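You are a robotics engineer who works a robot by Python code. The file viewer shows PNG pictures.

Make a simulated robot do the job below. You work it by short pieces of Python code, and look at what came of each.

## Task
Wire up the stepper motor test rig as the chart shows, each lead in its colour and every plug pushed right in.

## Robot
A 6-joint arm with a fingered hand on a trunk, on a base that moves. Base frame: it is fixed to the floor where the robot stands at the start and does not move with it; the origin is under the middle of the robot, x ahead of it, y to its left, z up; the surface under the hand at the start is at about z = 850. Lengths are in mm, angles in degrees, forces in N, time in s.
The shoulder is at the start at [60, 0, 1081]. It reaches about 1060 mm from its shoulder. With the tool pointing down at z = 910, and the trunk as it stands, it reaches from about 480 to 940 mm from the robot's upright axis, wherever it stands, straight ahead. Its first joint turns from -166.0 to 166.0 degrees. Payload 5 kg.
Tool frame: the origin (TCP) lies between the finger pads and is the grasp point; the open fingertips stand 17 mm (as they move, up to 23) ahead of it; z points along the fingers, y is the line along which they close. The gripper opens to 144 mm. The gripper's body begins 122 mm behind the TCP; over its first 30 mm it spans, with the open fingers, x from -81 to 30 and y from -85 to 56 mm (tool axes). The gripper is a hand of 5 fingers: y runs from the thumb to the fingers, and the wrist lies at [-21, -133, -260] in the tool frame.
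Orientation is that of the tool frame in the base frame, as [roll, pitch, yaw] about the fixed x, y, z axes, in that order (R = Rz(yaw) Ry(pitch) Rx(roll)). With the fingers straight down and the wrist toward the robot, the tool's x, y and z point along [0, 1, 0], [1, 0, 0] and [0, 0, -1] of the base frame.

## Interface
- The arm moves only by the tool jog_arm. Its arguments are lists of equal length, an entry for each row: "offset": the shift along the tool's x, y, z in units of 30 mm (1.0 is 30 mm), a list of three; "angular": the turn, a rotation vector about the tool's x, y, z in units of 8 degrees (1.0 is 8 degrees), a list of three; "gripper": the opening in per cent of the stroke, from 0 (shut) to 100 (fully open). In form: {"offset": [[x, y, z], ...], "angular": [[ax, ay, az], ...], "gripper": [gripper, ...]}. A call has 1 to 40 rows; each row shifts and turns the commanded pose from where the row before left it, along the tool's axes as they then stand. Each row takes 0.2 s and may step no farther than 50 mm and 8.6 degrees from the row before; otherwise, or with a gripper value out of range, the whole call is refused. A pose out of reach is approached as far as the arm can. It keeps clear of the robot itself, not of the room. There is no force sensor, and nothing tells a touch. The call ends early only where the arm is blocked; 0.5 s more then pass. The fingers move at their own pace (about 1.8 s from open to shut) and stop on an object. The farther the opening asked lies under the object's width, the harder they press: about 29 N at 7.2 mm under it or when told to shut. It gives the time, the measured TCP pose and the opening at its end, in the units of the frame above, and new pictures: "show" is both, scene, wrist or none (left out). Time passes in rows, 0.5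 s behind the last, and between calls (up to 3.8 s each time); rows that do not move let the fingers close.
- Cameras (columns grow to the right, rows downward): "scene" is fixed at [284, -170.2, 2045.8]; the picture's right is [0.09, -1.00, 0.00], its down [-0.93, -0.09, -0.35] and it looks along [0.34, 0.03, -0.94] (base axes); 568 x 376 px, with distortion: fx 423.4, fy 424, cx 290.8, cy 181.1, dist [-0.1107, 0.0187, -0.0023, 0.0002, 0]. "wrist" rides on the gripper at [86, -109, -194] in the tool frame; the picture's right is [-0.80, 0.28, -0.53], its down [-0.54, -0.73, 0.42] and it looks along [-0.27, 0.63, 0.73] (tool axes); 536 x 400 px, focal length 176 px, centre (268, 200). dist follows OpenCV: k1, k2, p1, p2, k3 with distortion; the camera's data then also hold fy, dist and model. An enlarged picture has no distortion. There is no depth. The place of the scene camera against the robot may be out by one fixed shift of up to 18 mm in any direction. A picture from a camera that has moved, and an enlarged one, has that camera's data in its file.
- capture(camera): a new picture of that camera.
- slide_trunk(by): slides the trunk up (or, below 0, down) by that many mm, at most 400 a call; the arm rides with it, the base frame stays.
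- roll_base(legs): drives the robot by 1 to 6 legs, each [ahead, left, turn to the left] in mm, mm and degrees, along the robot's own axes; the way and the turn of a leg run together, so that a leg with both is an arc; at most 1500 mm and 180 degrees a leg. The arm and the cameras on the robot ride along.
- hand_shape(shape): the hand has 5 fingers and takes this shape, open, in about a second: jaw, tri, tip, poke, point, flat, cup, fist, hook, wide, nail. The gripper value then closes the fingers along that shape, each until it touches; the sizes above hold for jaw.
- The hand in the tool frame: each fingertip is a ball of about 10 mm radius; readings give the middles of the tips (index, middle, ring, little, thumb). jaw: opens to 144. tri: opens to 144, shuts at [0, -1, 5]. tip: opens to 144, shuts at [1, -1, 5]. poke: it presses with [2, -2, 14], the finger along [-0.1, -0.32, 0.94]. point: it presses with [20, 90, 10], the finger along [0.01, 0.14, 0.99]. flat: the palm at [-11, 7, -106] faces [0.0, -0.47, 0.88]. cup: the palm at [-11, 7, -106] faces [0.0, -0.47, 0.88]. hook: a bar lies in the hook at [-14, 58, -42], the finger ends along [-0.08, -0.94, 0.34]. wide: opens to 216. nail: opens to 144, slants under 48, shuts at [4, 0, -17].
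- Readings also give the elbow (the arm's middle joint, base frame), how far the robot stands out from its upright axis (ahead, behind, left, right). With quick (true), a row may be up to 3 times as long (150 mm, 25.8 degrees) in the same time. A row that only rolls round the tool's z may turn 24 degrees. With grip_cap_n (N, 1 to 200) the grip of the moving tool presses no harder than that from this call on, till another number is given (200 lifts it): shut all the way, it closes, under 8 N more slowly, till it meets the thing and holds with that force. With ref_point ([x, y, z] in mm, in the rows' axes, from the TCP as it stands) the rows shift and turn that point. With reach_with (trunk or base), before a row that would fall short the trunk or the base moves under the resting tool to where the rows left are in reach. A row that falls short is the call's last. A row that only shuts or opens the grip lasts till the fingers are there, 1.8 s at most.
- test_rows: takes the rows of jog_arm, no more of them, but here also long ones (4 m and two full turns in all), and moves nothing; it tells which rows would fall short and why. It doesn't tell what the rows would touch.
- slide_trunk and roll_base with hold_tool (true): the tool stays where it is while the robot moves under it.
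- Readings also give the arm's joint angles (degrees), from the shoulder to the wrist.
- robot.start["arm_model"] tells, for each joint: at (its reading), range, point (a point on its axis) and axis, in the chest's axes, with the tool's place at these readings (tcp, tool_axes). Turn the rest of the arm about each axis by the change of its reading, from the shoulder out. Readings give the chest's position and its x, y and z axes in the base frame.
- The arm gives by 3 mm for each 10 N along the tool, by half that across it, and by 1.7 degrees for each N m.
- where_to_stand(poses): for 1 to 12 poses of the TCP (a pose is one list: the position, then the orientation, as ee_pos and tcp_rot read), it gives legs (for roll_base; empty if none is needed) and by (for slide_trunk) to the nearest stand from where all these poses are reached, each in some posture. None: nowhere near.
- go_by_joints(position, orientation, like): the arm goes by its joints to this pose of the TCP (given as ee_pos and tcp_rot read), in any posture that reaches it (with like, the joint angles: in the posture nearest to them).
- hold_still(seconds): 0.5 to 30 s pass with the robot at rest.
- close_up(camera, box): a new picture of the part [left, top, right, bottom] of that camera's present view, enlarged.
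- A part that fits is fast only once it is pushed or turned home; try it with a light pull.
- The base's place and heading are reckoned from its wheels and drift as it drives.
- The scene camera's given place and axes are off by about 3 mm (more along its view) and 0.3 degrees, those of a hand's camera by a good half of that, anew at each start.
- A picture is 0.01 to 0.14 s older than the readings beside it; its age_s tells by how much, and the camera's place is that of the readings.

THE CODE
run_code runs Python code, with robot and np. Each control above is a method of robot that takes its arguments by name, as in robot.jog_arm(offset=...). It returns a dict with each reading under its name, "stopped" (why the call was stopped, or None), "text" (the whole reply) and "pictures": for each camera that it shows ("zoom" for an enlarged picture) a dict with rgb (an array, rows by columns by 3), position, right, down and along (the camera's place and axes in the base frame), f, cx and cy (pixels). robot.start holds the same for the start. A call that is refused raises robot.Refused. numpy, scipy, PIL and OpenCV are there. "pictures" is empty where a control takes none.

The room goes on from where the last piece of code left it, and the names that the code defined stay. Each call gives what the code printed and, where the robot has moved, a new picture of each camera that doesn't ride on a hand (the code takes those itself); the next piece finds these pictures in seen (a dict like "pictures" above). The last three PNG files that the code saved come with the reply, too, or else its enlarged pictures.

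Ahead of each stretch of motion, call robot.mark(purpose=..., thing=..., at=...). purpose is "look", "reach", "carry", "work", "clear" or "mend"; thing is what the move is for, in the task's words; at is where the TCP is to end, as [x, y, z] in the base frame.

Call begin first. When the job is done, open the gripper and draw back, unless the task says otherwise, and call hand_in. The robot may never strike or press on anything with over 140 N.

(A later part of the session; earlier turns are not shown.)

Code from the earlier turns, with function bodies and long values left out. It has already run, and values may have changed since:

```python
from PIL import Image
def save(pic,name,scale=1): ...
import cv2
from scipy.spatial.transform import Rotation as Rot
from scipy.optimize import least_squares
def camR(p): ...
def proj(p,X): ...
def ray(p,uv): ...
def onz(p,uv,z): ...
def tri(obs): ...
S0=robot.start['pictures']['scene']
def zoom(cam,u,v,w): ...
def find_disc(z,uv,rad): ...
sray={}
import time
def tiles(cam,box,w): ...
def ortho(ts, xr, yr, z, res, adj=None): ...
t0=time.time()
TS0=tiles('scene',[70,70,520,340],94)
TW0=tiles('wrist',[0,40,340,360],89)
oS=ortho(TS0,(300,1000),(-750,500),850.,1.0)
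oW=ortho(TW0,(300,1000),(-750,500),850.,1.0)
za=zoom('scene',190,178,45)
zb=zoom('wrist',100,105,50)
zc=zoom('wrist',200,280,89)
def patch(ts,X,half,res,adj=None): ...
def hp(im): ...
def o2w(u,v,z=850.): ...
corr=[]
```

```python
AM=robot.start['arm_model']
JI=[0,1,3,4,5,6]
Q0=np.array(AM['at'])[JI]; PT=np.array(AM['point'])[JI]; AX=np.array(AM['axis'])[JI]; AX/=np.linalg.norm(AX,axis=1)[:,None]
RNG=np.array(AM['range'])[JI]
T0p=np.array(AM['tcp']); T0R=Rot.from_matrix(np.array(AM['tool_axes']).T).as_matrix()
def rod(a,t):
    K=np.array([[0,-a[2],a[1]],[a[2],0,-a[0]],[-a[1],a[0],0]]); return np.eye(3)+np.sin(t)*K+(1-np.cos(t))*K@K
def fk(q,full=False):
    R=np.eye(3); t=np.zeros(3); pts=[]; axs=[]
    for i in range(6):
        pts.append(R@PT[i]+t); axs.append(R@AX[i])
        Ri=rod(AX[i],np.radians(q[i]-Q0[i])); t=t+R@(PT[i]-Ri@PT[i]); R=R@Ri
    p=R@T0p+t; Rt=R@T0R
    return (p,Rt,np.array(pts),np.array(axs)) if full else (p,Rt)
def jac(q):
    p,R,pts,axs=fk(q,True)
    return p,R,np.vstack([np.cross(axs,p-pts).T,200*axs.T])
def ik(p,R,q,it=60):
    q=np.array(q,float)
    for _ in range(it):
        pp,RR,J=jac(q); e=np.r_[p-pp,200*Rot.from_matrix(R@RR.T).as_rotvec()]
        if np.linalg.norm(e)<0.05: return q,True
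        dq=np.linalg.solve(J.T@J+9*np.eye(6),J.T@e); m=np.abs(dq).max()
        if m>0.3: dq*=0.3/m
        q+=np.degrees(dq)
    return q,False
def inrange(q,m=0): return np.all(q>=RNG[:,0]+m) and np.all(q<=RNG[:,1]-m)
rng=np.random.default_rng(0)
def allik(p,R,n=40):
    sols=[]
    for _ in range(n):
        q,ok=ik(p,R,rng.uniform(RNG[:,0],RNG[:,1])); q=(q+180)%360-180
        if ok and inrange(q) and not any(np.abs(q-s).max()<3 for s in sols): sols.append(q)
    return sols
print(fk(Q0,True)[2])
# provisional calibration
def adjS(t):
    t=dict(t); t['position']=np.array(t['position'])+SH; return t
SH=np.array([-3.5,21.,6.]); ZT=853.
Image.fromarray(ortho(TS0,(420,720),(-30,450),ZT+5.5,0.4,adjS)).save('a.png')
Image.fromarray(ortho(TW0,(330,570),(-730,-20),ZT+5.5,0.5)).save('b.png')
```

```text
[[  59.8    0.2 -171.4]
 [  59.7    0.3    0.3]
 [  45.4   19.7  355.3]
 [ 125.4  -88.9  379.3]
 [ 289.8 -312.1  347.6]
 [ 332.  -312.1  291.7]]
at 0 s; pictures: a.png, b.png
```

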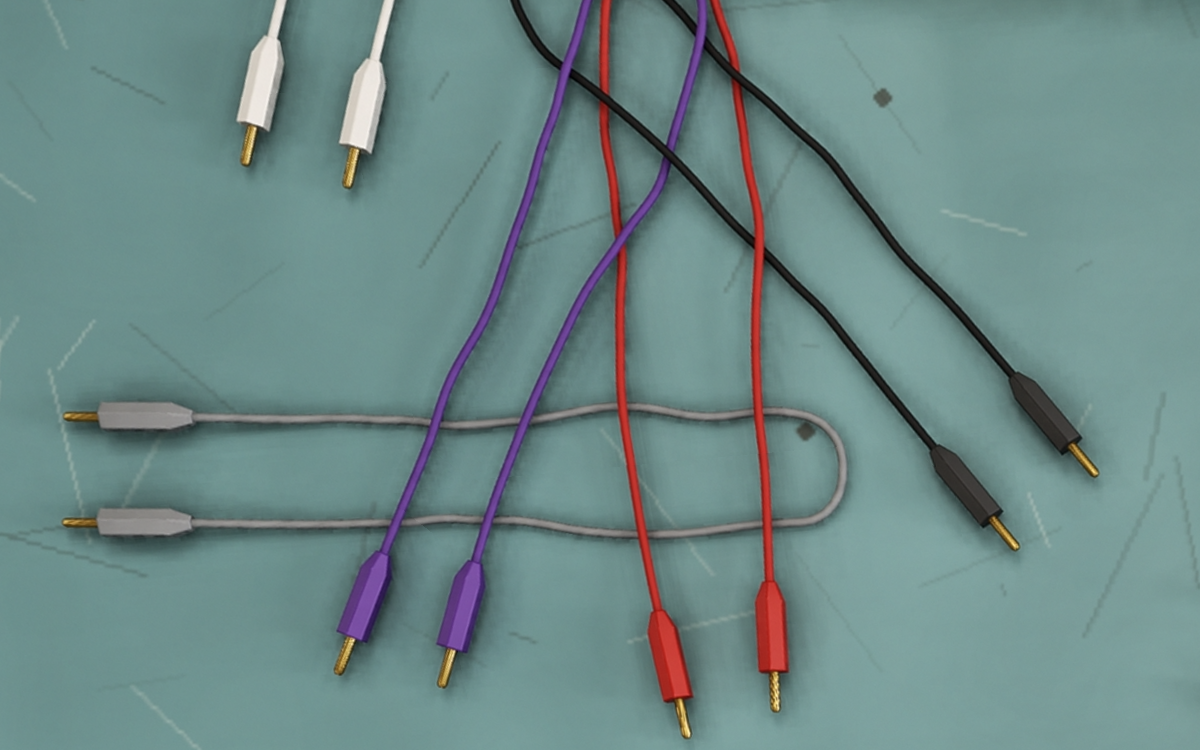

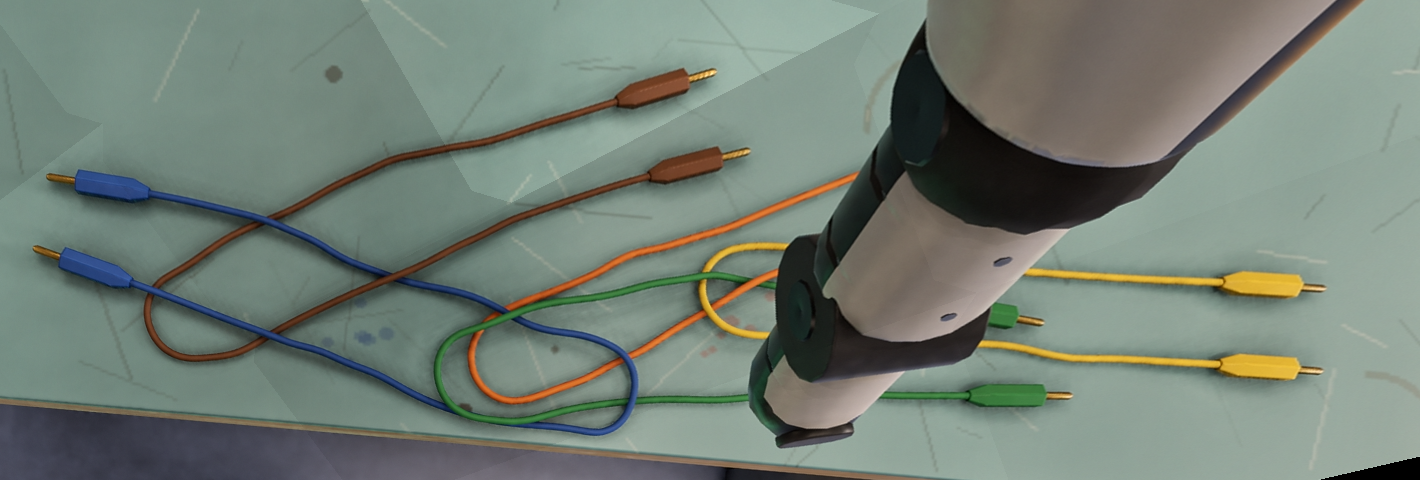

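```python
DN=np.array([0,0,-1.])
def hv(deg): return np.array([np.cos(np.radians(deg)),np.sin(np.radians(deg)),0.])
def Rpick(ang,th):
    a=hv(ang); t=np.radians(th)
    x=a*np.cos(t)-DN*np.sin(t); z=a*np.sin(t)+DN*np.cos(t)
    return np.array([x,np.cross(z,x),z]).T
def Rins(hdeg,th):
    h=hv(hdeg); t=np.radians(th)
    x=DN*np.cos(t)-h*np.sin(t); z=DN*np.sin(t)+h*np.cos(t)
    return np.array([x,np.cross(z,x),z]).T
PL={'black1':(556,32,-140),'black2':(527,64,-141),'red1':(468,141,-178),'red2':(457,182,-167),'purple1':(477,265,165),'grey1':(553,393,90),'white1':(686,345,168),'blue1':(477,-75,80),'brown1':(525,-348,-72),'orange1':(510,-520,-70),'green2':(372,-525,-90),'yellow2':(386,-651,-92)}
CH=np.array([0,0,1080.])
for k,(x,y,a) in PL.items():
    print(k)
    for q in allik(np.array([x,y,862.])-CH,Rpick(a,30),25):
        f=fk(q,True); print('   ',np.round(q),'elbow z',round(f[2][2][2]+1080),'wr',np.round(f[2][4]+CH))
for nm,P in (('S+',(800,222)),('STEP',(768,-135)),('mA2',(730,-561))):
  for h in (-90,-45,0,45):
    print(nm,h)
    for q in allik(np.array([*P,925.])-CH,Rins(h,30),25):
        f=fk(q,True); print('   ',np.round(q),'elbow z',round(f[2][2][2]+1080),'wr',np.round(f[2][4]+CH))
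```

```text
black1
    [  -2.   57.   62. -117. -134.  110.] elbow z 1240 wr [ 755.   25. 1077.]
    [  -2.   57.   62.  -36.  134. -169.] elbow z 1240 wr [ 755.   25. 1077.]
black2
    [  -5.   52.   71. -120. -126.  107.] elbow z 1267 wr [ 726.   54. 1077.]
    [  -5.   52.   71.  -28.  126. -162.] elbow z 1267 wr [ 726.   54. 1077.]
red1
    [  -1.   37.   98. -114.  -94.  108.] elbow z 1339 wr [ 621.   13. 1077.]
    [  -1.   37.   98.    9.   94. -128.] elbow z 1339 wr [ 621.   13. 1077.]
red2
    [  -8.   39.   94.    5.   98. -131.] elbow z 1330 wr [ 632.   86. 1077.]
    [  -8.   39.   94. -115.  -98.  109.] elbow z 1330 wr [ 632.   86. 1077.]
purple1
    [ -11.   34.  104.   32.   75. -109.] elbow z 1353 wr [ 586.   98. 1077.]
    [ -11.   34.  104. -106.  -75.  113.] elbow z 1353 wr [ 586.   98. 1077.]
grey1
    [-34.  22. 123.   5. -14.  46.] elbow z 1393 wr [ 420.  244. 1077.]
white1
    [-14.  88.   4.   8. 115. -91.] elbow z 1053 wr [ 804.  184. 1077.]
    [-14.  80.  20.  11. 108. -93.] elbow z 1104 wr [ 804.  184. 1077.]
    [ -14.   80.   20. -100. -108.  156.] elbow z 1105 wr [ 804.  184. 1077.]
    [ -14.   88.    4.  -96. -115.  165.] elbow z 1052 wr [ 804.  184. 1077.]
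blue1
    [ 37.  10. 142. -79. -46.  96.] elbow z 1421 wr [ 320. -198. 1077.]
    [  37.   10.  142.   77.   46. -108.] elbow z 1421 wr [ 320. -198. 1077.]
brown1
    [ 17.  38.  96. -70.  87. 154.] elbow z 1334 wr [ 606. -166. 1077.]
    [ 17.  38.  96. 161. -87.  25.] elbow z 1334 wr [ 606. -165. 1077.]
orange1
    [ 33.  45.  84. -74.  79. 144.] elbow z 1303 wr [ 584. -335. 1077.]
    [ 33.  45.  84. 151. -79.   8.] elbow z 1303 wr [ 584. -335. 1077.]
green2
    [ 40.  40.  93. -72.  84. 151.] elbow z 1327 wr [ 505. -376. 1077.]
    [ 40.  40.  93. 157. -84.  20.] elbow z 1327 wr [ 505. -376. 1077.]
yellow2
    [ 48.  55.  65. -74.  92. 136.] elbow z 1249 wr [ 524. -507. 1077.]
    [ 48.  55.  65. 160. -92.  10.] elbow z 1249 wr [ 524. -507. 1077.]
S+ -90
    [-36.  70.  38. -97.  93.   6.] elbow z 1165 wr [ 667.  437. 1074.]
    [ -36.   70.   38.  139.  -93. -118.] elbow z 1165 wr [ 667.  437. 1074.]
S+ -45
    [ -29.   38.   97. -127.   40.   55.] elbow z 1335 wr [ 554.  280. 1074.]
    [ -29.   38.   97.   74.  -40. -104.] elbow z 1335 wr [ 554.  279. 1074.]
S+ 0
    [-10.  34. 104. -46. -41. -23.] elbow z 1352 wr [ 585.   89. 1074.]
    [-10.  34. 104. 113.  41. 136.] elbow z 1352 wr [ 585.   89. 1074.]
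S+ 45
    [  2.  55.  66.  43.  91. 144.] elbow z 1252 wr [ 742.  -24. 1074.]
    [  2.  55.  66. -82. -91.  18.] elbow z 1252 wr [ 742.  -24. 1074.]
STEP -90
    [  -8.   40.   94.  102.  -59. -107.] elbow z 1328 wr [ 635.   80. 1074.]
    [  -8.   40.   94. -110.   59.   41.] elbow z 1328 wr [ 635.   80. 1074.]
STEP -45
    [ 10.  26. 117. 161.  35. 107.] elbow z 1379 wr [ 522.  -77. 1074.]
    [ 10.  26. 117.  -1. -35. -55.] elbow z 1380 wr [ 522.  -78. 1074.]
STEP 0
    [ 29.  37.  98.  67.  70. 140.] elbow z 1338 wr [ 553. -268. 1074.]
    [ 29.  37.  98. -74. -70.  -2.] elbow z 1338 wr [ 553. -268. 1074.]
STEP 45
    [ 30.  73.  34.   8. 135. 122.] elbow z 1149 wr [ 710. -381. 1074.]
    [  30.   73.   34.  -71. -135.   43.] elbow z 1149 wr [ 710. -381. 1074.]
mA2 -90
    [  33.   48.   79. -135.   22.   61.] elbow z 1289 wr [ 597. -346. 1074.]
    [  33.   48.   79.   56.  -22. -107.] elbow z 1289 wr [ 597. -346. 1074.]
mA2 -45
    [ 50.  51.  74. -75. -48.   6.] elbow z 1274 wr [ 484. -503. 1074.]
    [ 50.  51.  74.  80.  48. 160.] elbow z 1274 wr [ 484. -503. 1074.]
mA2 0
mA2 45
at 0 s; pictures: none, as the robot has not moved
```

```python
robot.mark(purpose='reach',thing='plug of the first lead',at=[424,-291,1168])
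r=robot.hand_shape(shape='nail'); print(r['text'])
w=robot.capture(camera='wrist')['pictures']['wrist']; save(w,'w.png',2)
save(zoom('scene',385,265,150),'s.png',2)
```

```text
time_s: 0.9
ee_pos: [423.8, -291.3, 1168.0]
tcp_rot: [179.9, 0.0, 89.9]
gripper_width: 140.0
shape: nail
fingertips: [[0.3, 76.4, 5.6], [-12.4, -5.5, -60.2], [-35.8, -10.5, -74.9], [-52.0, -13.6, -79.3], [-0.6, -83.0, 3.4]]
joint angles: [53.6, -10.3, 0.0, 106.8, 11.8, 74.8, -84.2]
elbow: [46.3, 21.6, 1435.9]
trunk travel left (down, up): [-490.0, 100.0]
robot x, y, heading: [-1.1, -1.6, -0.0]
stands out: [513.0, 319.0, 319.0, 380.0]
chest position: [-0.3, -1.1, 1080.1]
chest axes: [[1.0, 0.0, -0.0002], [0.0, 1.0, 0.0002], [0.0002, -0.0002, 1.0]]
at 1 s; pictures: scene, w.png, s.png
```

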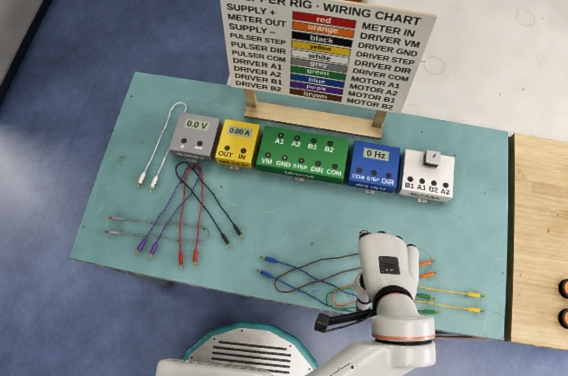

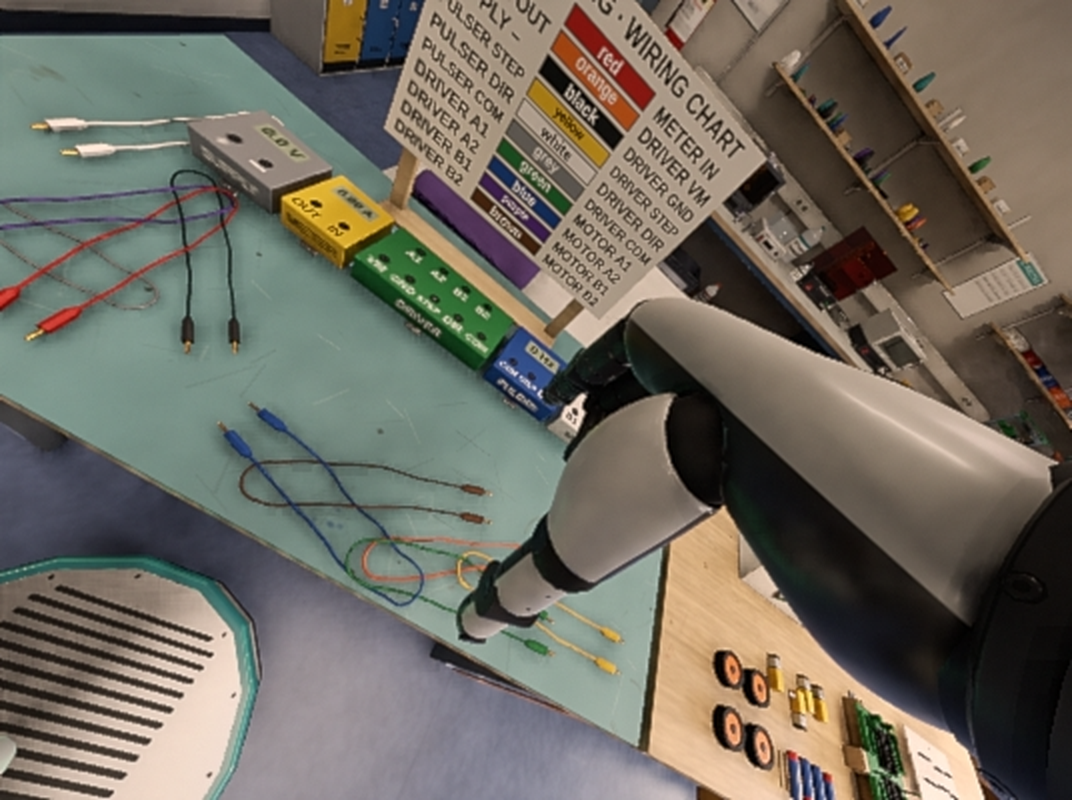

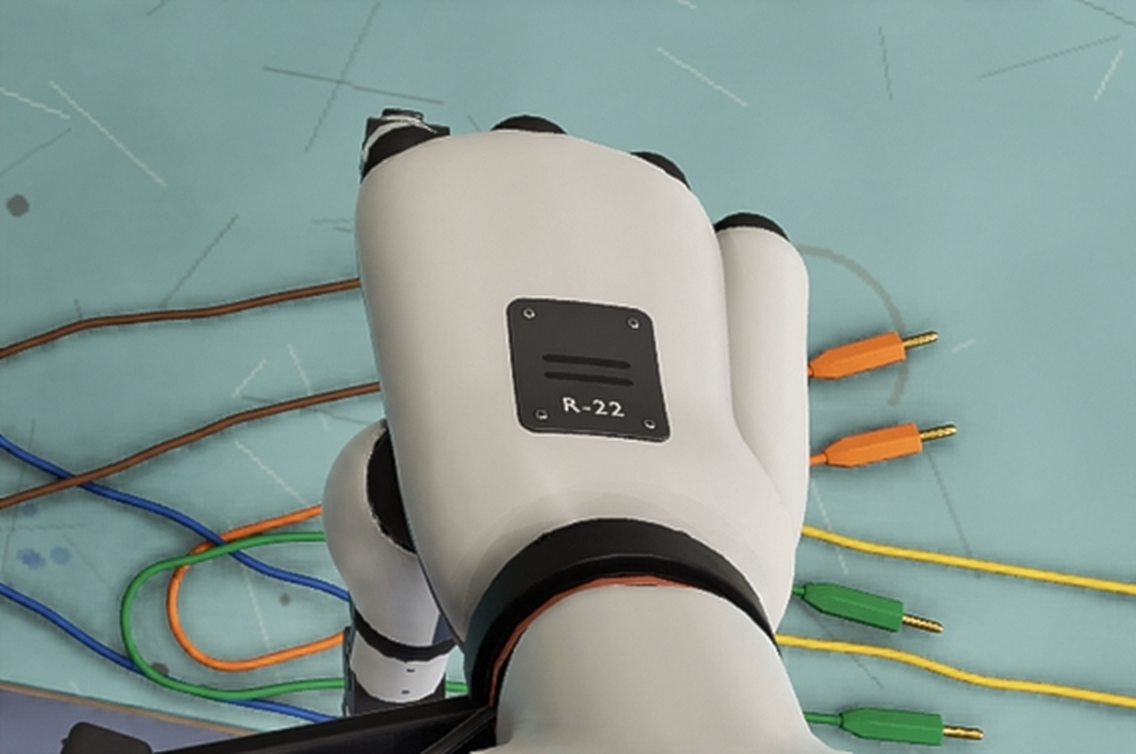

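```python
def rpy(R): return Rot.from_matrix(R).as_euler('xyz',degrees=True)
def Rof(r): return Rot.from_euler('xyz',r['tcp_rot'],degrees=True).as_matrix()
class St: pass
st=St(); st.g=100.
def upd(r,reset=False):
    st.r=r; st.p=np.array(r['ee_pos'],float); st.R=Rof(r); st.q=np.array(r['joint angles'])[JI]; st.ch=np.array(r['chest position'])
    if reset or r.get('stopped'): st.cp=st.p.copy(); st.cR=st.R.copy()
upd(r,True)
def rep():
    r=st.r
    print('t',r['time_s'],'stop',r.get('stopped'),'pos',st.p,'err',st.p-st.cp,'rot err',np.degrees(Rot.from_matrix(st.R@st.cR.T).as_rotvec()),'w',r['gripper_width'],'tips',r['fingertips'][0],r['fingertips'][4],'q',st.q,'chest',st.ch[2])
def rows_from(poses):
    p,R=st.cp.copy(),st.cR.copy(); off=[];ang=[];gr=[]
    for (pn,Rn,g) in poses:
        off.append((R.T@(pn-p)/30).tolist()); ang.append((np.degrees(Rot.from_matrix(R.T@Rn).as_rotvec())/8).tolist()); gr.append(float(g)); p,R=pn,Rn
    return dict(offset=off,angular=ang,gripper=gr)
def run(poses,**kw):
    for i in range(0,len(poses),40):
        ps=poses[i:i+40]
        r=robot.jog_arm(**rows_from(ps),**kw)
        st.cp,st.cR,st.g=np.array(ps[-1][0],float),ps[-1][1].copy(),ps[-1][2]; upd(r)
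        if r.get('stopped'): print(r['text']); break
    rep(); return r
def line(p1,R1=None,g=None,step=30.,astep=7.,p0=None,R0=None,n=None,ease=False):
    p0=st.cp if p0 is None else p0; R0=st.cR if R0 is None else R0; R1=R0 if R1 is None else R1; g=st.g if g is None else g
    p1=np.array(p1,float); rv=Rot.from_matrix(R1@R0.T).as_rotvec()
    k=1.5 if ease else 1
    if n is None: n=int(max(1,np.ceil(k*np.linalg.norm(p1-p0)/step),np.ceil(k*np.degrees(np.linalg.norm(rv))/astep)))
    s=np.arange(1,n+1)/n
    if ease: s=s*s*(3-2*s)
    return [(p0+(p1-p0)*t,Rot.from_rotvec(rv*t).as_matrix()@R0,g) for t in s]
def q7(q): return [float(q[0]),float(q[1]),0.,float(q[2]),float(q[3]),float(q[4]),float(q[5])]
def goj(p,R,q):
    r=robot.go_by_joints(position=[float(v) for v in p],orientation=[float(v) for v in rpy(R)],like=q7(q))
    st.cp=np.array(p,float); st.cR=R.copy(); upd(r); rep(); return r
Rp=Rpick(-167,25); Pp=np.array([455.,181.,870.])
P1=Pp+[0,0,170]
q,ok=ik(P1-st.ch,Rp,[-8,39,94,-115,-98,109]); print(q,ok)
robot.mark(purpose='reach',thing='red lead, first plug',at=Pp.tolist())
goj(P1,Rp,q)
TW1=tiles('wrist',[0,0,536,400],134)
w=robot.capture(camera='wrist')['pictures']['wrist']; save(w,'w.png',2)
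```

```text
[  -8.37   21.48   92.15 -107.02 -114.68  125.36] True
t 11.0 stop None pos [ 454.4  182.5 1040.3] err [-0.6  1.5  0.3] rot err [-0.22 -0.26  0.13] w 140.0 tips [0.0, 76.0, 6.2] [-0.6, -83.0, 3.4] q [  -8.3   21.    92.7 -107.5 -114.3  124.9] chest 1081.1
at 11 s; pictures: scene, w.png
```

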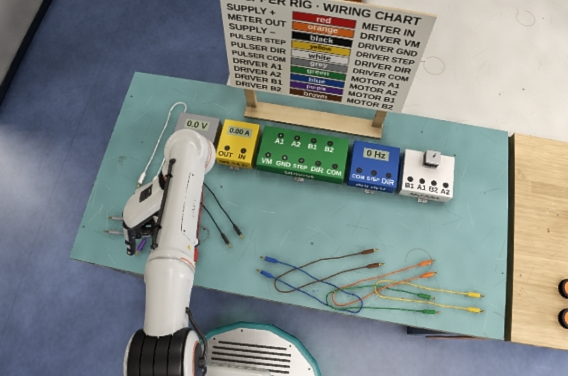

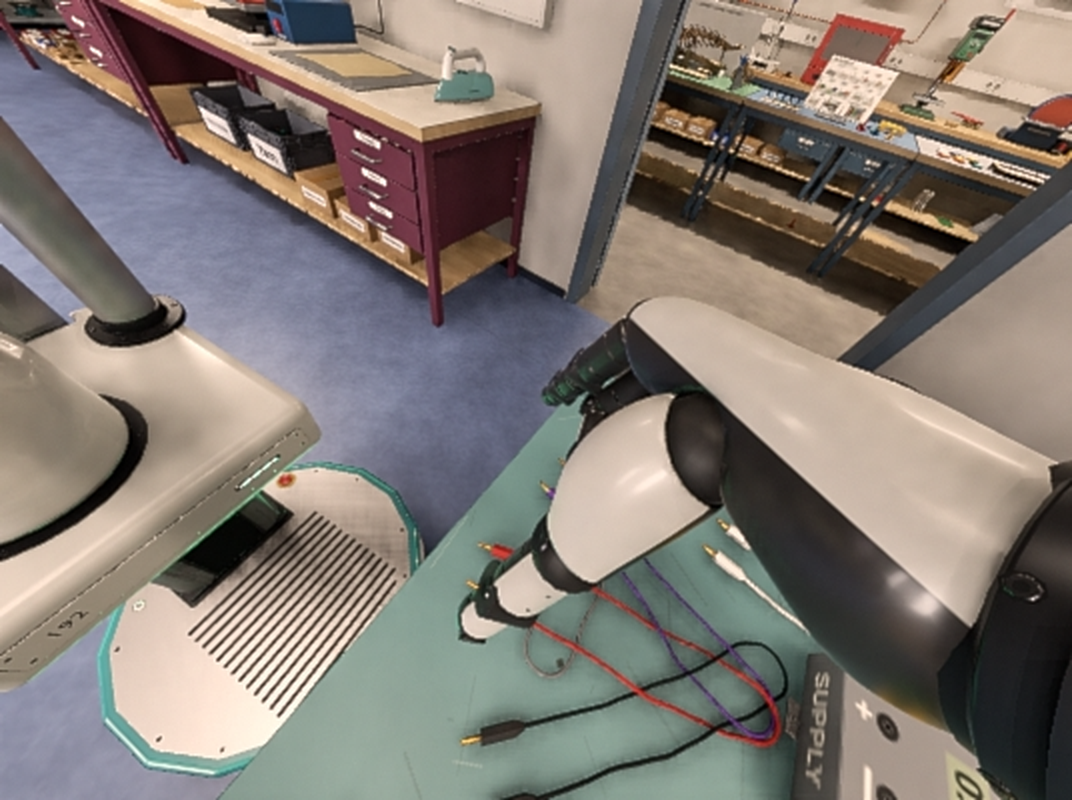

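```python
TS1=tiles('scene',[240,225,510,330],94)
Image.fromarray(ortho(TS1,(330,570),(-730,-20),ZT+5.5,0.5,adjS)).save('a.png')
Image.fromarray(ortho(TW1,(400,900),(-50,450),ZT,0.6)).save('b.png')
Image.fromarray(ortho(TS0,(400,900),(-50,450),ZT,0.6,adjS)).save('c.png')
```

```text
at 11 s; pictures: a.png, b.png, c.png
```

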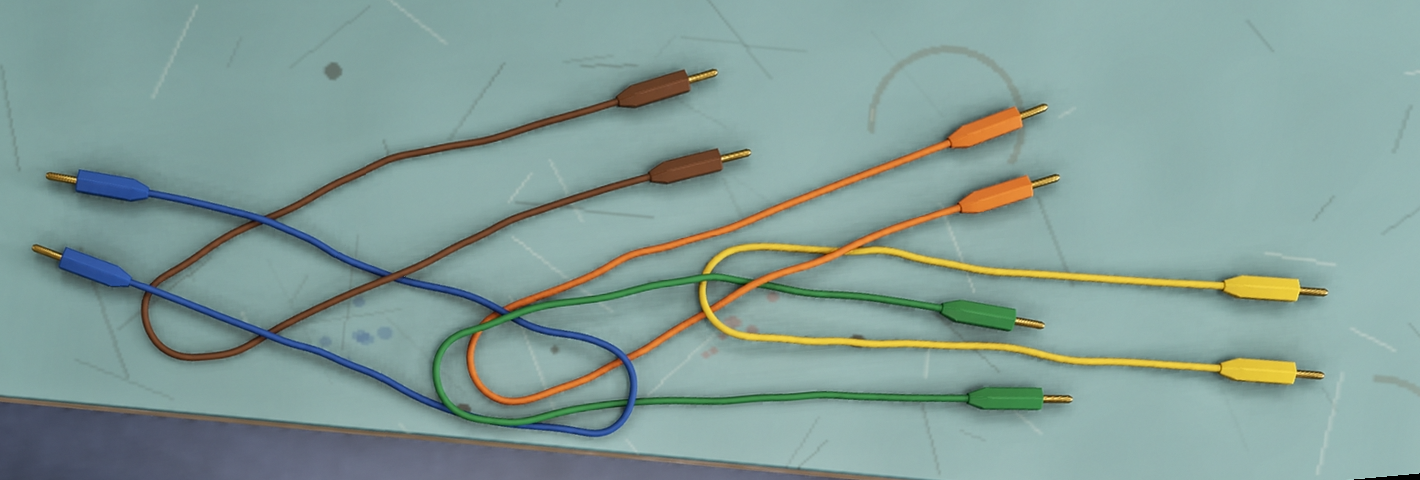

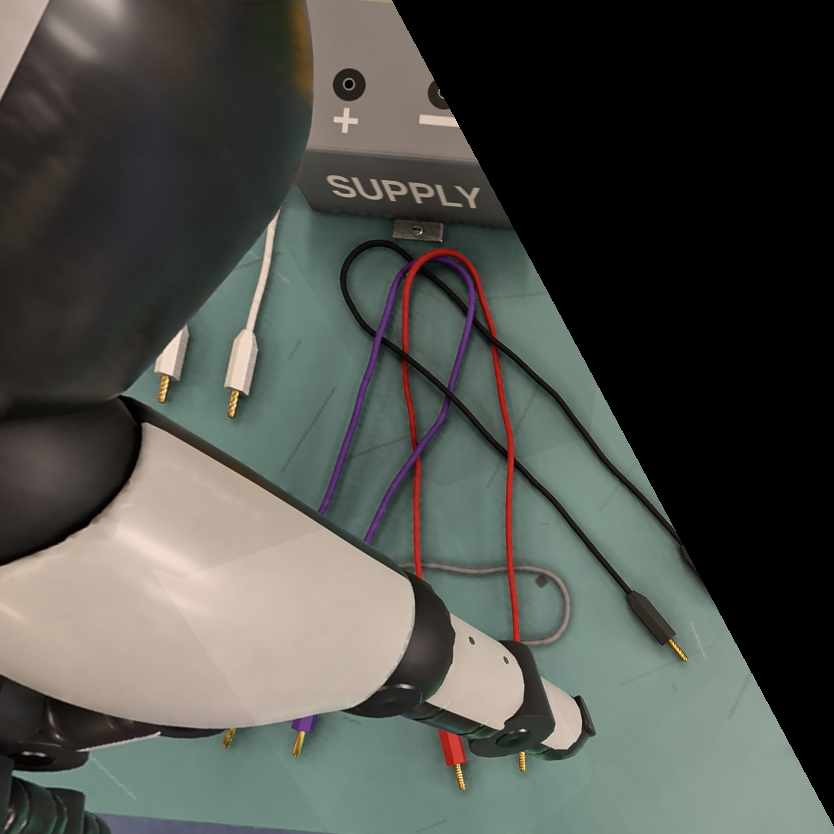

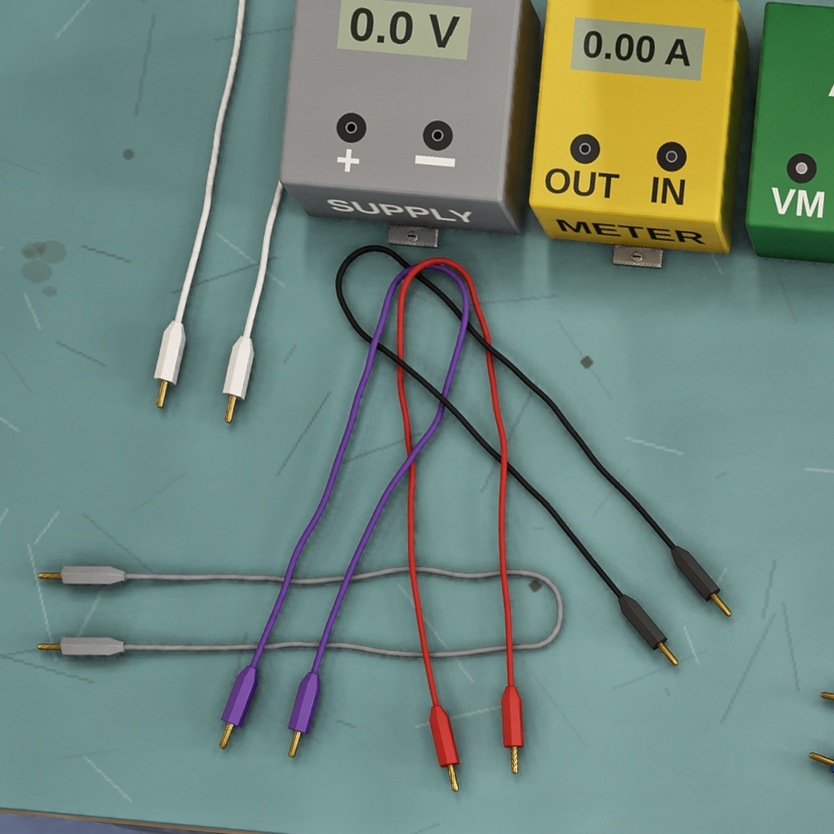

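```python
ZB=903.
VIEWS={}; OBS=[]   # (view, point, ray in base axes as given)
def addview(name,kind,t): VIEWS[name]=dict(kind=kind,pos=np.array(t['position'],float),R=camR(t))
CAL=dict(sp=SH.copy(),sr=np.zeros(3),wp=np.zeros(3),wr=np.zeros(3))
def fixcam(kind,pos,R,cal=None):
    c=cal or CAL
    if kind=='scene': return pos+c['sp'], R@Rot.from_rotvec(np.radians(c['sr'])).as_matrix().T
    return pos+R.T@c['wp'], Rot.from_rotvec(np.radians(c['wr'])).as_matrix()@R
def adj(t):
    kind='scene' if t['position'][2]>1900 else 'wrist'
    pos,R=fixcam(kind,np.array(t['position'],float),camR(t)); t=dict(t); t['position']=pos; t['right'],t['down'],t['along']=R; return t
def camray(t,X):
    a=adj(t); d=camR(a)@(X-a['position']); return d/np.linalg.norm(d)
def subpix(m):
    _,mx,_,(x,y)=cv2.minMaxLoc(m); dx=dy=0
    if 0<x<m.shape[1]-1: dx=0.5*(m[y,x-1]-m[y,x+1])/(m[y,x-1]-2*m[y,x]+m[y,x+1])
    if 0<y<m.shape[0]-1: dy=0.5*(m[y-1,x]-m[y+1,x])/(m[y-1,x]-2*m[y,x]+m[y+1,x])
    return mx,x+dx,y+dy
def match(ref,ts,A,half=12,srch=8,res=0.4):
    a=hp(patch(ref,A,half,res,adj)); b=hp(patch(ts,A,half+srch,res,adj))
    mx,x,y=subpix(cv2.matchTemplate(b,a,cv2.TM_CCOEFF_NORMED)); c=srch/res
    return mx,A-np.array([(y-c)*res,(x-c)*res,0])
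def disc_ortho(ts,X,srch=10,res=0.25):
    im=patch(ts,X,12+srch,res,adj).astype(np.float32).max(2)
    n=int(11/res); yy,xx=np.mgrid[-n:n+1,-n:n+1]; rr=np.hypot(xx,yy)*res
    T=np.clip((rr-8.3)/0.6+0.5,0,1).astype(np.float32); mask=((rr>4.5)&(rr<11)).astype(np.float32)
    m=cv2.matchTemplate(im,T,cv2.TM_CCOEFF_NORMED,mask=mask); m[~np.isfinite(m)]=0
    mx,x,y=subpix(m)
    return mx,np.array([X[0]+12+srch-(y+n)*res,X[1]+12+srch-(x+n)*res,X[2]])
PTS={}
addview('S','scene',TS0[0]); addview('W0','wrist',TW0[0]); addview('W1','wrist',TW1[0])
for k,d in sray.items():
    o=S0['position']+SH; X=o+d*(ZB-o[2])/d[2]
    mx,X=disc_ortho(TS0,X,3); PTS[k]=('B',X); OBS.append(('S',k,camray(TS0[0],X)))
    for vn,ts in (('W0',TW0),('W1',TW1)):
        mx,Y=disc_ortho(ts,X)
        if mx>0.9: OBS.append((vn,k,camray(ts[0],Y))); print(k,vn,round(mx,2),Y-X)
def c2w(u,v): return np.array([900-0.6*v,450-0.6*u,ZT])
def a2w(u,v): return np.array([570-0.5*v,-20-0.5*u,ZT])
tp=[(TS0,c2w(*x)) for x in [(128,154),(587,362),(535,586),(412,236),(637,257),(655,445),(690,628),(308,425),(288,353),(625,745),(735,705),(430,690),(140,780)]]+[(TS1,a2w(*x)) for x in [(333,71),(373,336),(555,349),(600,62),(520,188),(1300,260),(1365,338),(1325,208),(170,55)]]
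for i,(ref,A) in enumerate(tp):
    k='t%d'%i; got=[]
    for vn,ts in (('W0',TW0),('W1',TW1)):
        mx,Y=match(ref,ts,A,half=10)
        if mx>0.78: got.append((vn,k,camray(ts[0],Y))); print(k,vn,round(mx,2),Y-A)
    if got: PTS[k]=('T' if i not in(3,4) else 'F',A); OBS+=got+[('S',k,camray(ref[0],A))]
def bundle(verbose=True):
    global ZT,ZB
    ks=list(PTS); vs=[v for v in VIEWS if VIEWS[v]['kind']=='wrist']
    x0=np.r_[CAL['sp'],CAL['sr'],CAL['wp'],CAL['wr'],ZT,ZB,np.zeros(6*len(vs)),np.concatenate([PTS[k][1] for k in ks])]
    def unpack(x):
        return dict(sp=x[0:3],sr=x[3:6],wp=x[6:9],wr=x[9:12]),x[12],x[13],x[14:14+6*len(vs)].reshape(-1,6),x[14+6*len(vs):].reshape(-1,3)
    oi=np.array([ks.index(o[1]) for o in OBS]); od=np.array([o[2] for o in OBS]); vn=list(VIEWS); ov=np.array([vn.index(o[0]) for o in OBS])
    kind=np.array([PTS[k][0] for k in ks])
    def res(x):
        c,zt,zb,vv,P=unpack(x); ps=[];Rs=[]
        for v in vn:
            V=VIEWS[v]; p,R=fixcam(V['kind'],V['pos'],V['R'],c)
            if v in vs: e=vv[vs.index(v)]; p=p+e[:3]; R=R@Rot.from_rotvec(np.radians(e[3:])).as_matrix()
            ps.append(p);Rs.append(R)
        D=np.einsum('nij,nj->ni',np.array(Rs)[ov],P[oi]-np.array(ps)[ov]); n=np.linalg.norm(D,axis=1)[:,None]
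        e=(D/n-od)*n/0.2
        zz=np.where(kind=='B',(P[:,2]-zb)/0.05,np.where(kind=='T',(P[:,2]-zt)/0.05,(P[:,2]-zt-2)/3))
        return np.r_[e.ravel(),zz,c['sp']/12,c['sr']/0.3,c['wp']/1.7,c['wr']/0.17,(vv[:,:3]/0.4).ravel(),(vv[:,3:]/0.07).ravel()]
    s=least_squares(res,x0,loss='soft_l1',f_scale=2.)
    c,ZT,ZB,vv,P=unpack(s.x); CAL.update({k:v.copy() for k,v in c.items()})
    for k,p in zip(ks,P): PTS[k]=(PTS[k][0],p.copy())
    e=np.linalg.norm(s.fun[:3*len(OBS)].reshape(-1,3),axis=1)*0.2
    sd=np.sqrt(np.diag(np.linalg.pinv(s.jac.T@s.jac)))[:14]
    if verbose: print(CAL,ZT,ZB,'\nsd',sd,'\nres rms',np.sqrt((e**2).mean()),[(OBS[i][0],OBS[i][1],round(e[i],2)) for i in np.argsort(-e)[:5]],'\n',vv)
bundle()
```

```text
S+ W0 0.97 [-1.86  0.48  0.  ]
S+ W1 0.97 [ 2.81 -3.03  0.  ]
S- W0 0.98 [-1.73  0.45  0.  ]
MOUT W0 0.98 [-1.66  0.43  0.  ]
MIN W0 0.98 [-1.46  0.51  0.  ]
VM W0 0.97 [-1.23  0.69  0.  ]
GND W0 0.97 [-1.07  0.83  0.  ]
STEP W0 0.96 [-1.08  0.73  0.  ]
DIR W0 0.97 [-1.1  0.9  0. ]
COM W0 0.97 [-1.02  1.15  0.  ]
A1 W0 0.97 [-1.68  1.03  0.  ]
A2 W0 0.97 [-1.57  1.13  0.  ]
B1 W0 0.98 [-1.4   1.21  0.  ]
B2 W0 0.97 [-1.7   1.37  0.  ]
PCOM W0 0.97 [-0.85  1.51  0.  ]
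PSTEP W0 0.93 [-0.75  1.65  0.  ]
t0 W0 0.99 [-2.41  1.14  0.  ]
t1 W0 0.99 [-1.41  0.46  0.  ]
t2 W0 0.93 [-0.83  0.61  0.  ]
t2 W1 0.95 [ 2.7 -3.7  0. ]
t5 W0 0.97 [-1.16  0.19  0.  ]
t7 W0 0.97 [-1.78  0.66  0.  ]
t7 W1 0.97 [ 2.22 -2.94  0.  ]
t8 W0 0.89 [-1.81  0.86  0.  ]
t8 W1 0.88 [ 2.51 -2.71  0.  ]
t10 W0 0.96 [-0.56 -0.42  0.  ]
t12 W1 0.89 [6.73 2.98 0.  ]
t13 W0 0.99 [-0.37  0.14  0.  ]
t14 W0 0.91 [ 0.08 -0.62  0.  ]
t15 W0 0.92 [ 0.86 -0.63  0.  ]
t16 W0 0.83 [-0.04  0.89  0.  ]
t19 W0 0.97 [2.03 1.28 0.  ]
t20 W0 0.96 [1.75 1.75 0.  ]
t21 W0 0.98 [-0.57 -0.07  0.  ]
{'sp': array([13.61, 12.11, -1.06]), 'sr': array([ 0.43,  0.69, -0.01]), 'wp': array([-0.85, -2.21,  1.56]), 'wr': array([ 0.16, -0.06, -0.13])} 858.299512556112 907.6411079731346 
sd [3.62 2.71 5.69 0.12 0.18 0.15 1.58 1.65 1.52 0.1  0.11 0.12 4.32 4.  ] 
res rms 0.5938877673753445 [('W1', 't12', np.float64(4.75)), ('S', 't12', np.float64(0.78)), ('W1', 't2', np.float64(0.44)), ('W1', 'S+', np.float64(0.35)), ('W0', 't2', np.float64(0.34))] 
 [[ 0.1   0.01  0.11 -0.01  0.04  0.06]
 [-0.12 -0.02 -0.11  0.03  0.02 -0.05]]
at 11 s; pictures: none, as the robot has not moved
```

```python
OBS=[o for o in OBS if o[1]!='t12']; del PTS['t12']
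st.cp=st.p.copy(); st.cR=st.R.copy()
run(line([457,180,920.],Rp,g=20,n=9,ease=True))
r=robot.hold_still(seconds=0.5); upd(r); rep()
TW2=tiles('wrist',[134,140,402,400],89)
w=robot.capture(camera='wrist')['pictures']['wrist']; save(w,'w.png',2)
z=zoom('wrist',258,248,89); save(z,'z.png',2)
save(zoom('scene',165,225,120),'s.png',2)
```

```text
t 13.2 stop None pos [456.5 180.7 919.6] err [-0.5  0.7 -0.4] rot err [0.07 0.12 0.06] w 29.8 tips [3.8, 20.4, -17.1] [2.5, -30.7, -15.9] q [  -8.1   29.7   98.1 -114.5  -98.8  109.3] chest 1081.1
t 13.7 stop None pos [456.4 180.7 919.7] err [-0.6  0.7 -0.3] rot err [ 0.09  0.02 -0.04] w 29.8 tips [2.9, 24.5, -16.0] [3.7, -26.0, -18.0] q [  -8.1   29.7   98.2 -114.5  -98.7  109.2] chest 1081.1
at 14 s; pictures: scene, w.png, z.png, s.png
```

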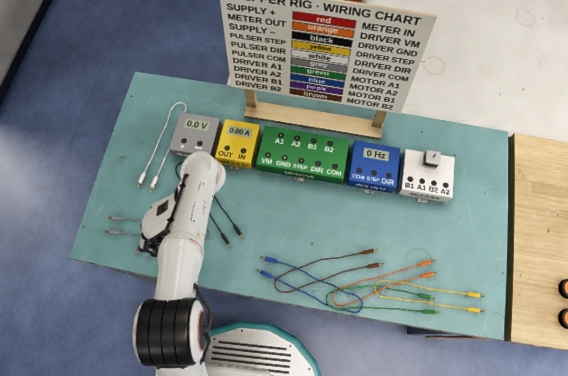

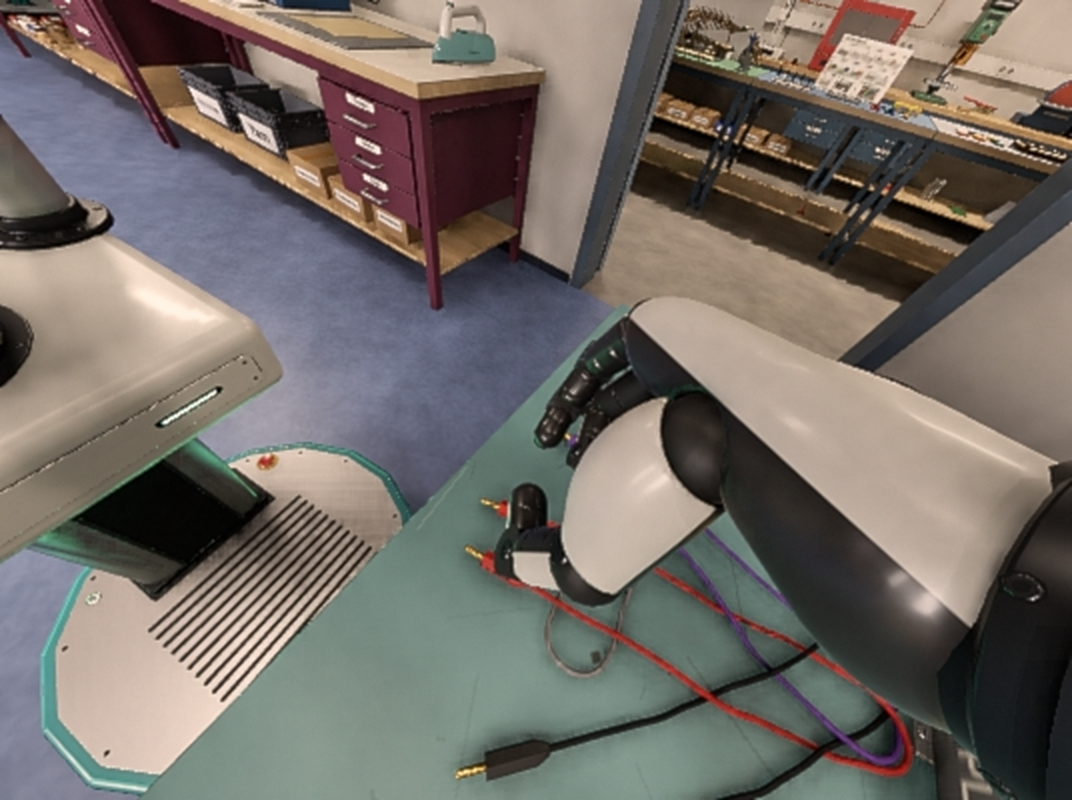

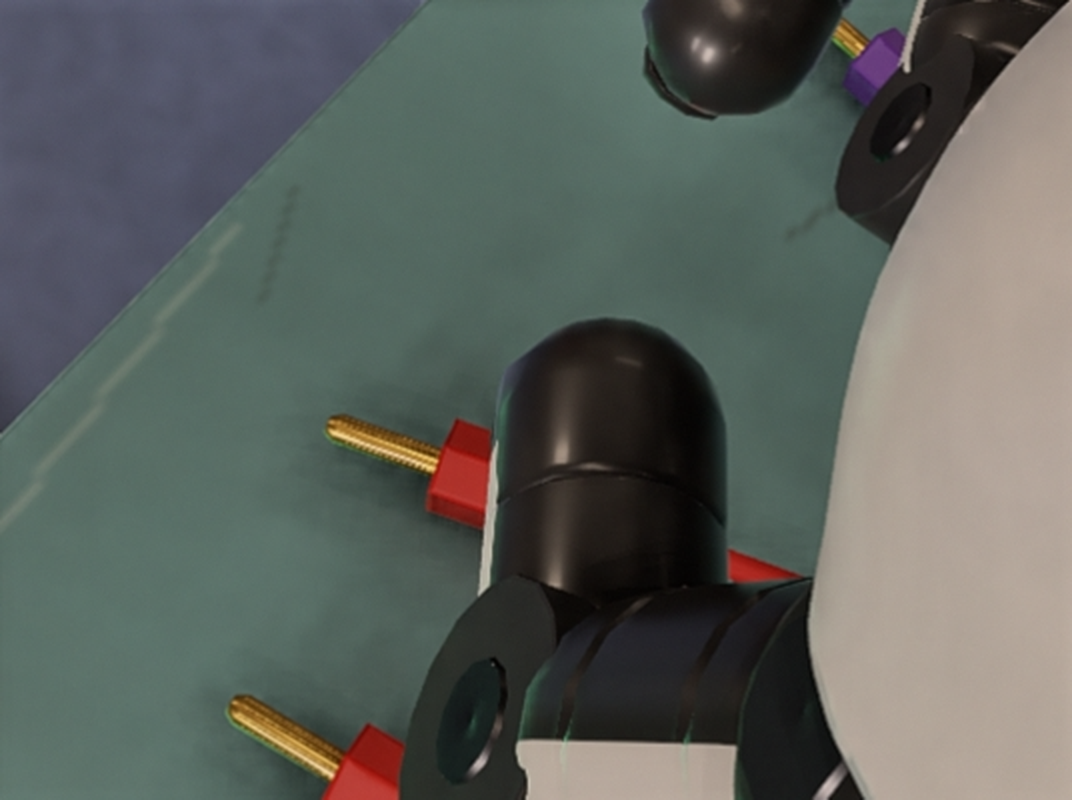

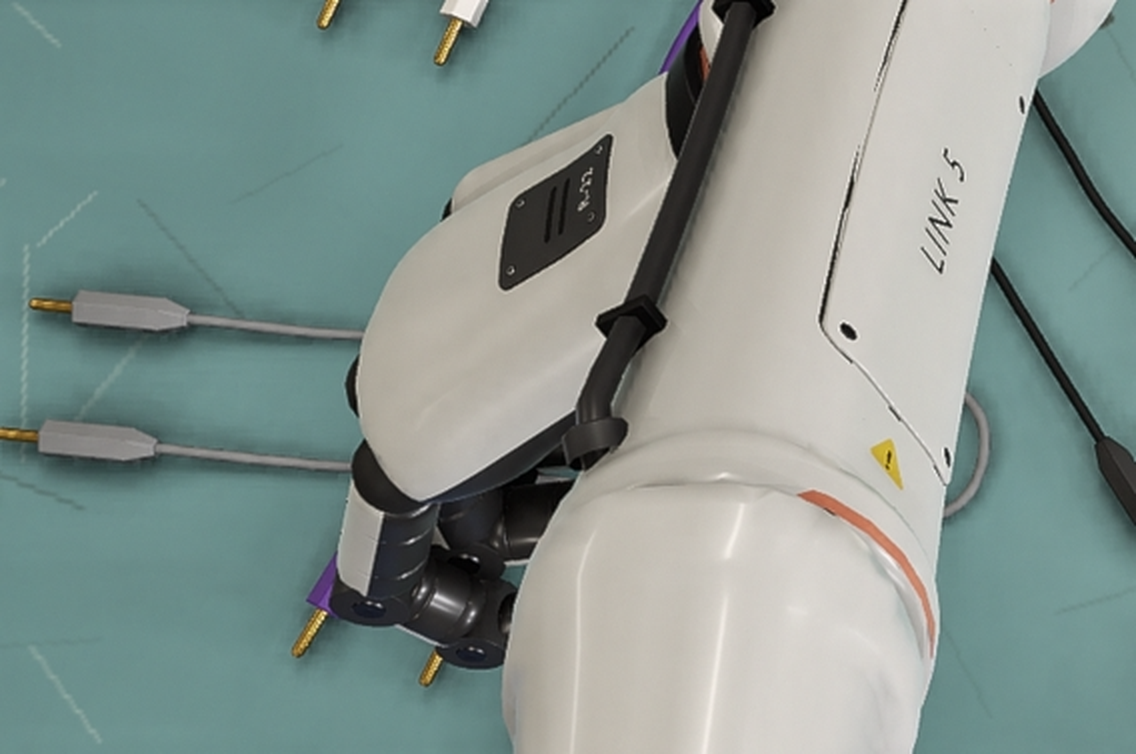

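```python
def addtable(vn,ts,pts,thr=0.8,srch=6,half=9):
    addview(vn,'wrist',ts[0])
    for ref,A in pts:
        k=None
        for kk,(kind,P) in PTS.items():
            if kind=='T' and np.linalg.norm(P[:2]-A[:2])<9: k=kk
        if k is None:
            k='t%d'%(100+len(PTS)); PTS[k]=('T',A); OBS.append(('S',k,camray(ref[0],A)))
        d=[o[2] for o in OBS if o[0]=='S' and o[1]==k][0]; a=adj(ref[0]); d=camR(a).T@d; A=a['position']+d*(ZT-a['position'][2])/d[2]
        mx,Y=match(ref,ts,A,half=half,srch=srch)
        print(k,round(mx,2),Y-A)
        if mx>thr and not any(o[0]==vn and o[1]==k for o in OBS): OBS.append((vn,k,camray(ts[0],Y)))
Image.fromarray(ortho(TW2,(400,800),(20,350),ZT,0.5,adj)).save('b.png')
Image.fromarray(ortho(TS0,(400,800),(20,350),ZT,0.5,adj)).save('c.png')
z=zoom('wrist',290,235,130); 
a=adj(z); im=cv2.resize(z['rgb'],None,fx=2,fy=2,interpolation=cv2.INTER_CUBIC)
for t in st.r['fingertips']:
    X=st.p+st.R@np.array(t); uv=proj(a,X)*2+0.5; d=(X-a['position'])@a['along']
    cv2.circle(im,tuple(int(v) for v in uv),int(2*10*a['f']/d),(0,255,0),1)
Image.fromarray(im).save('z.png')
```

```text
at 14 s; pictures: b.png, c.png, z.png
```

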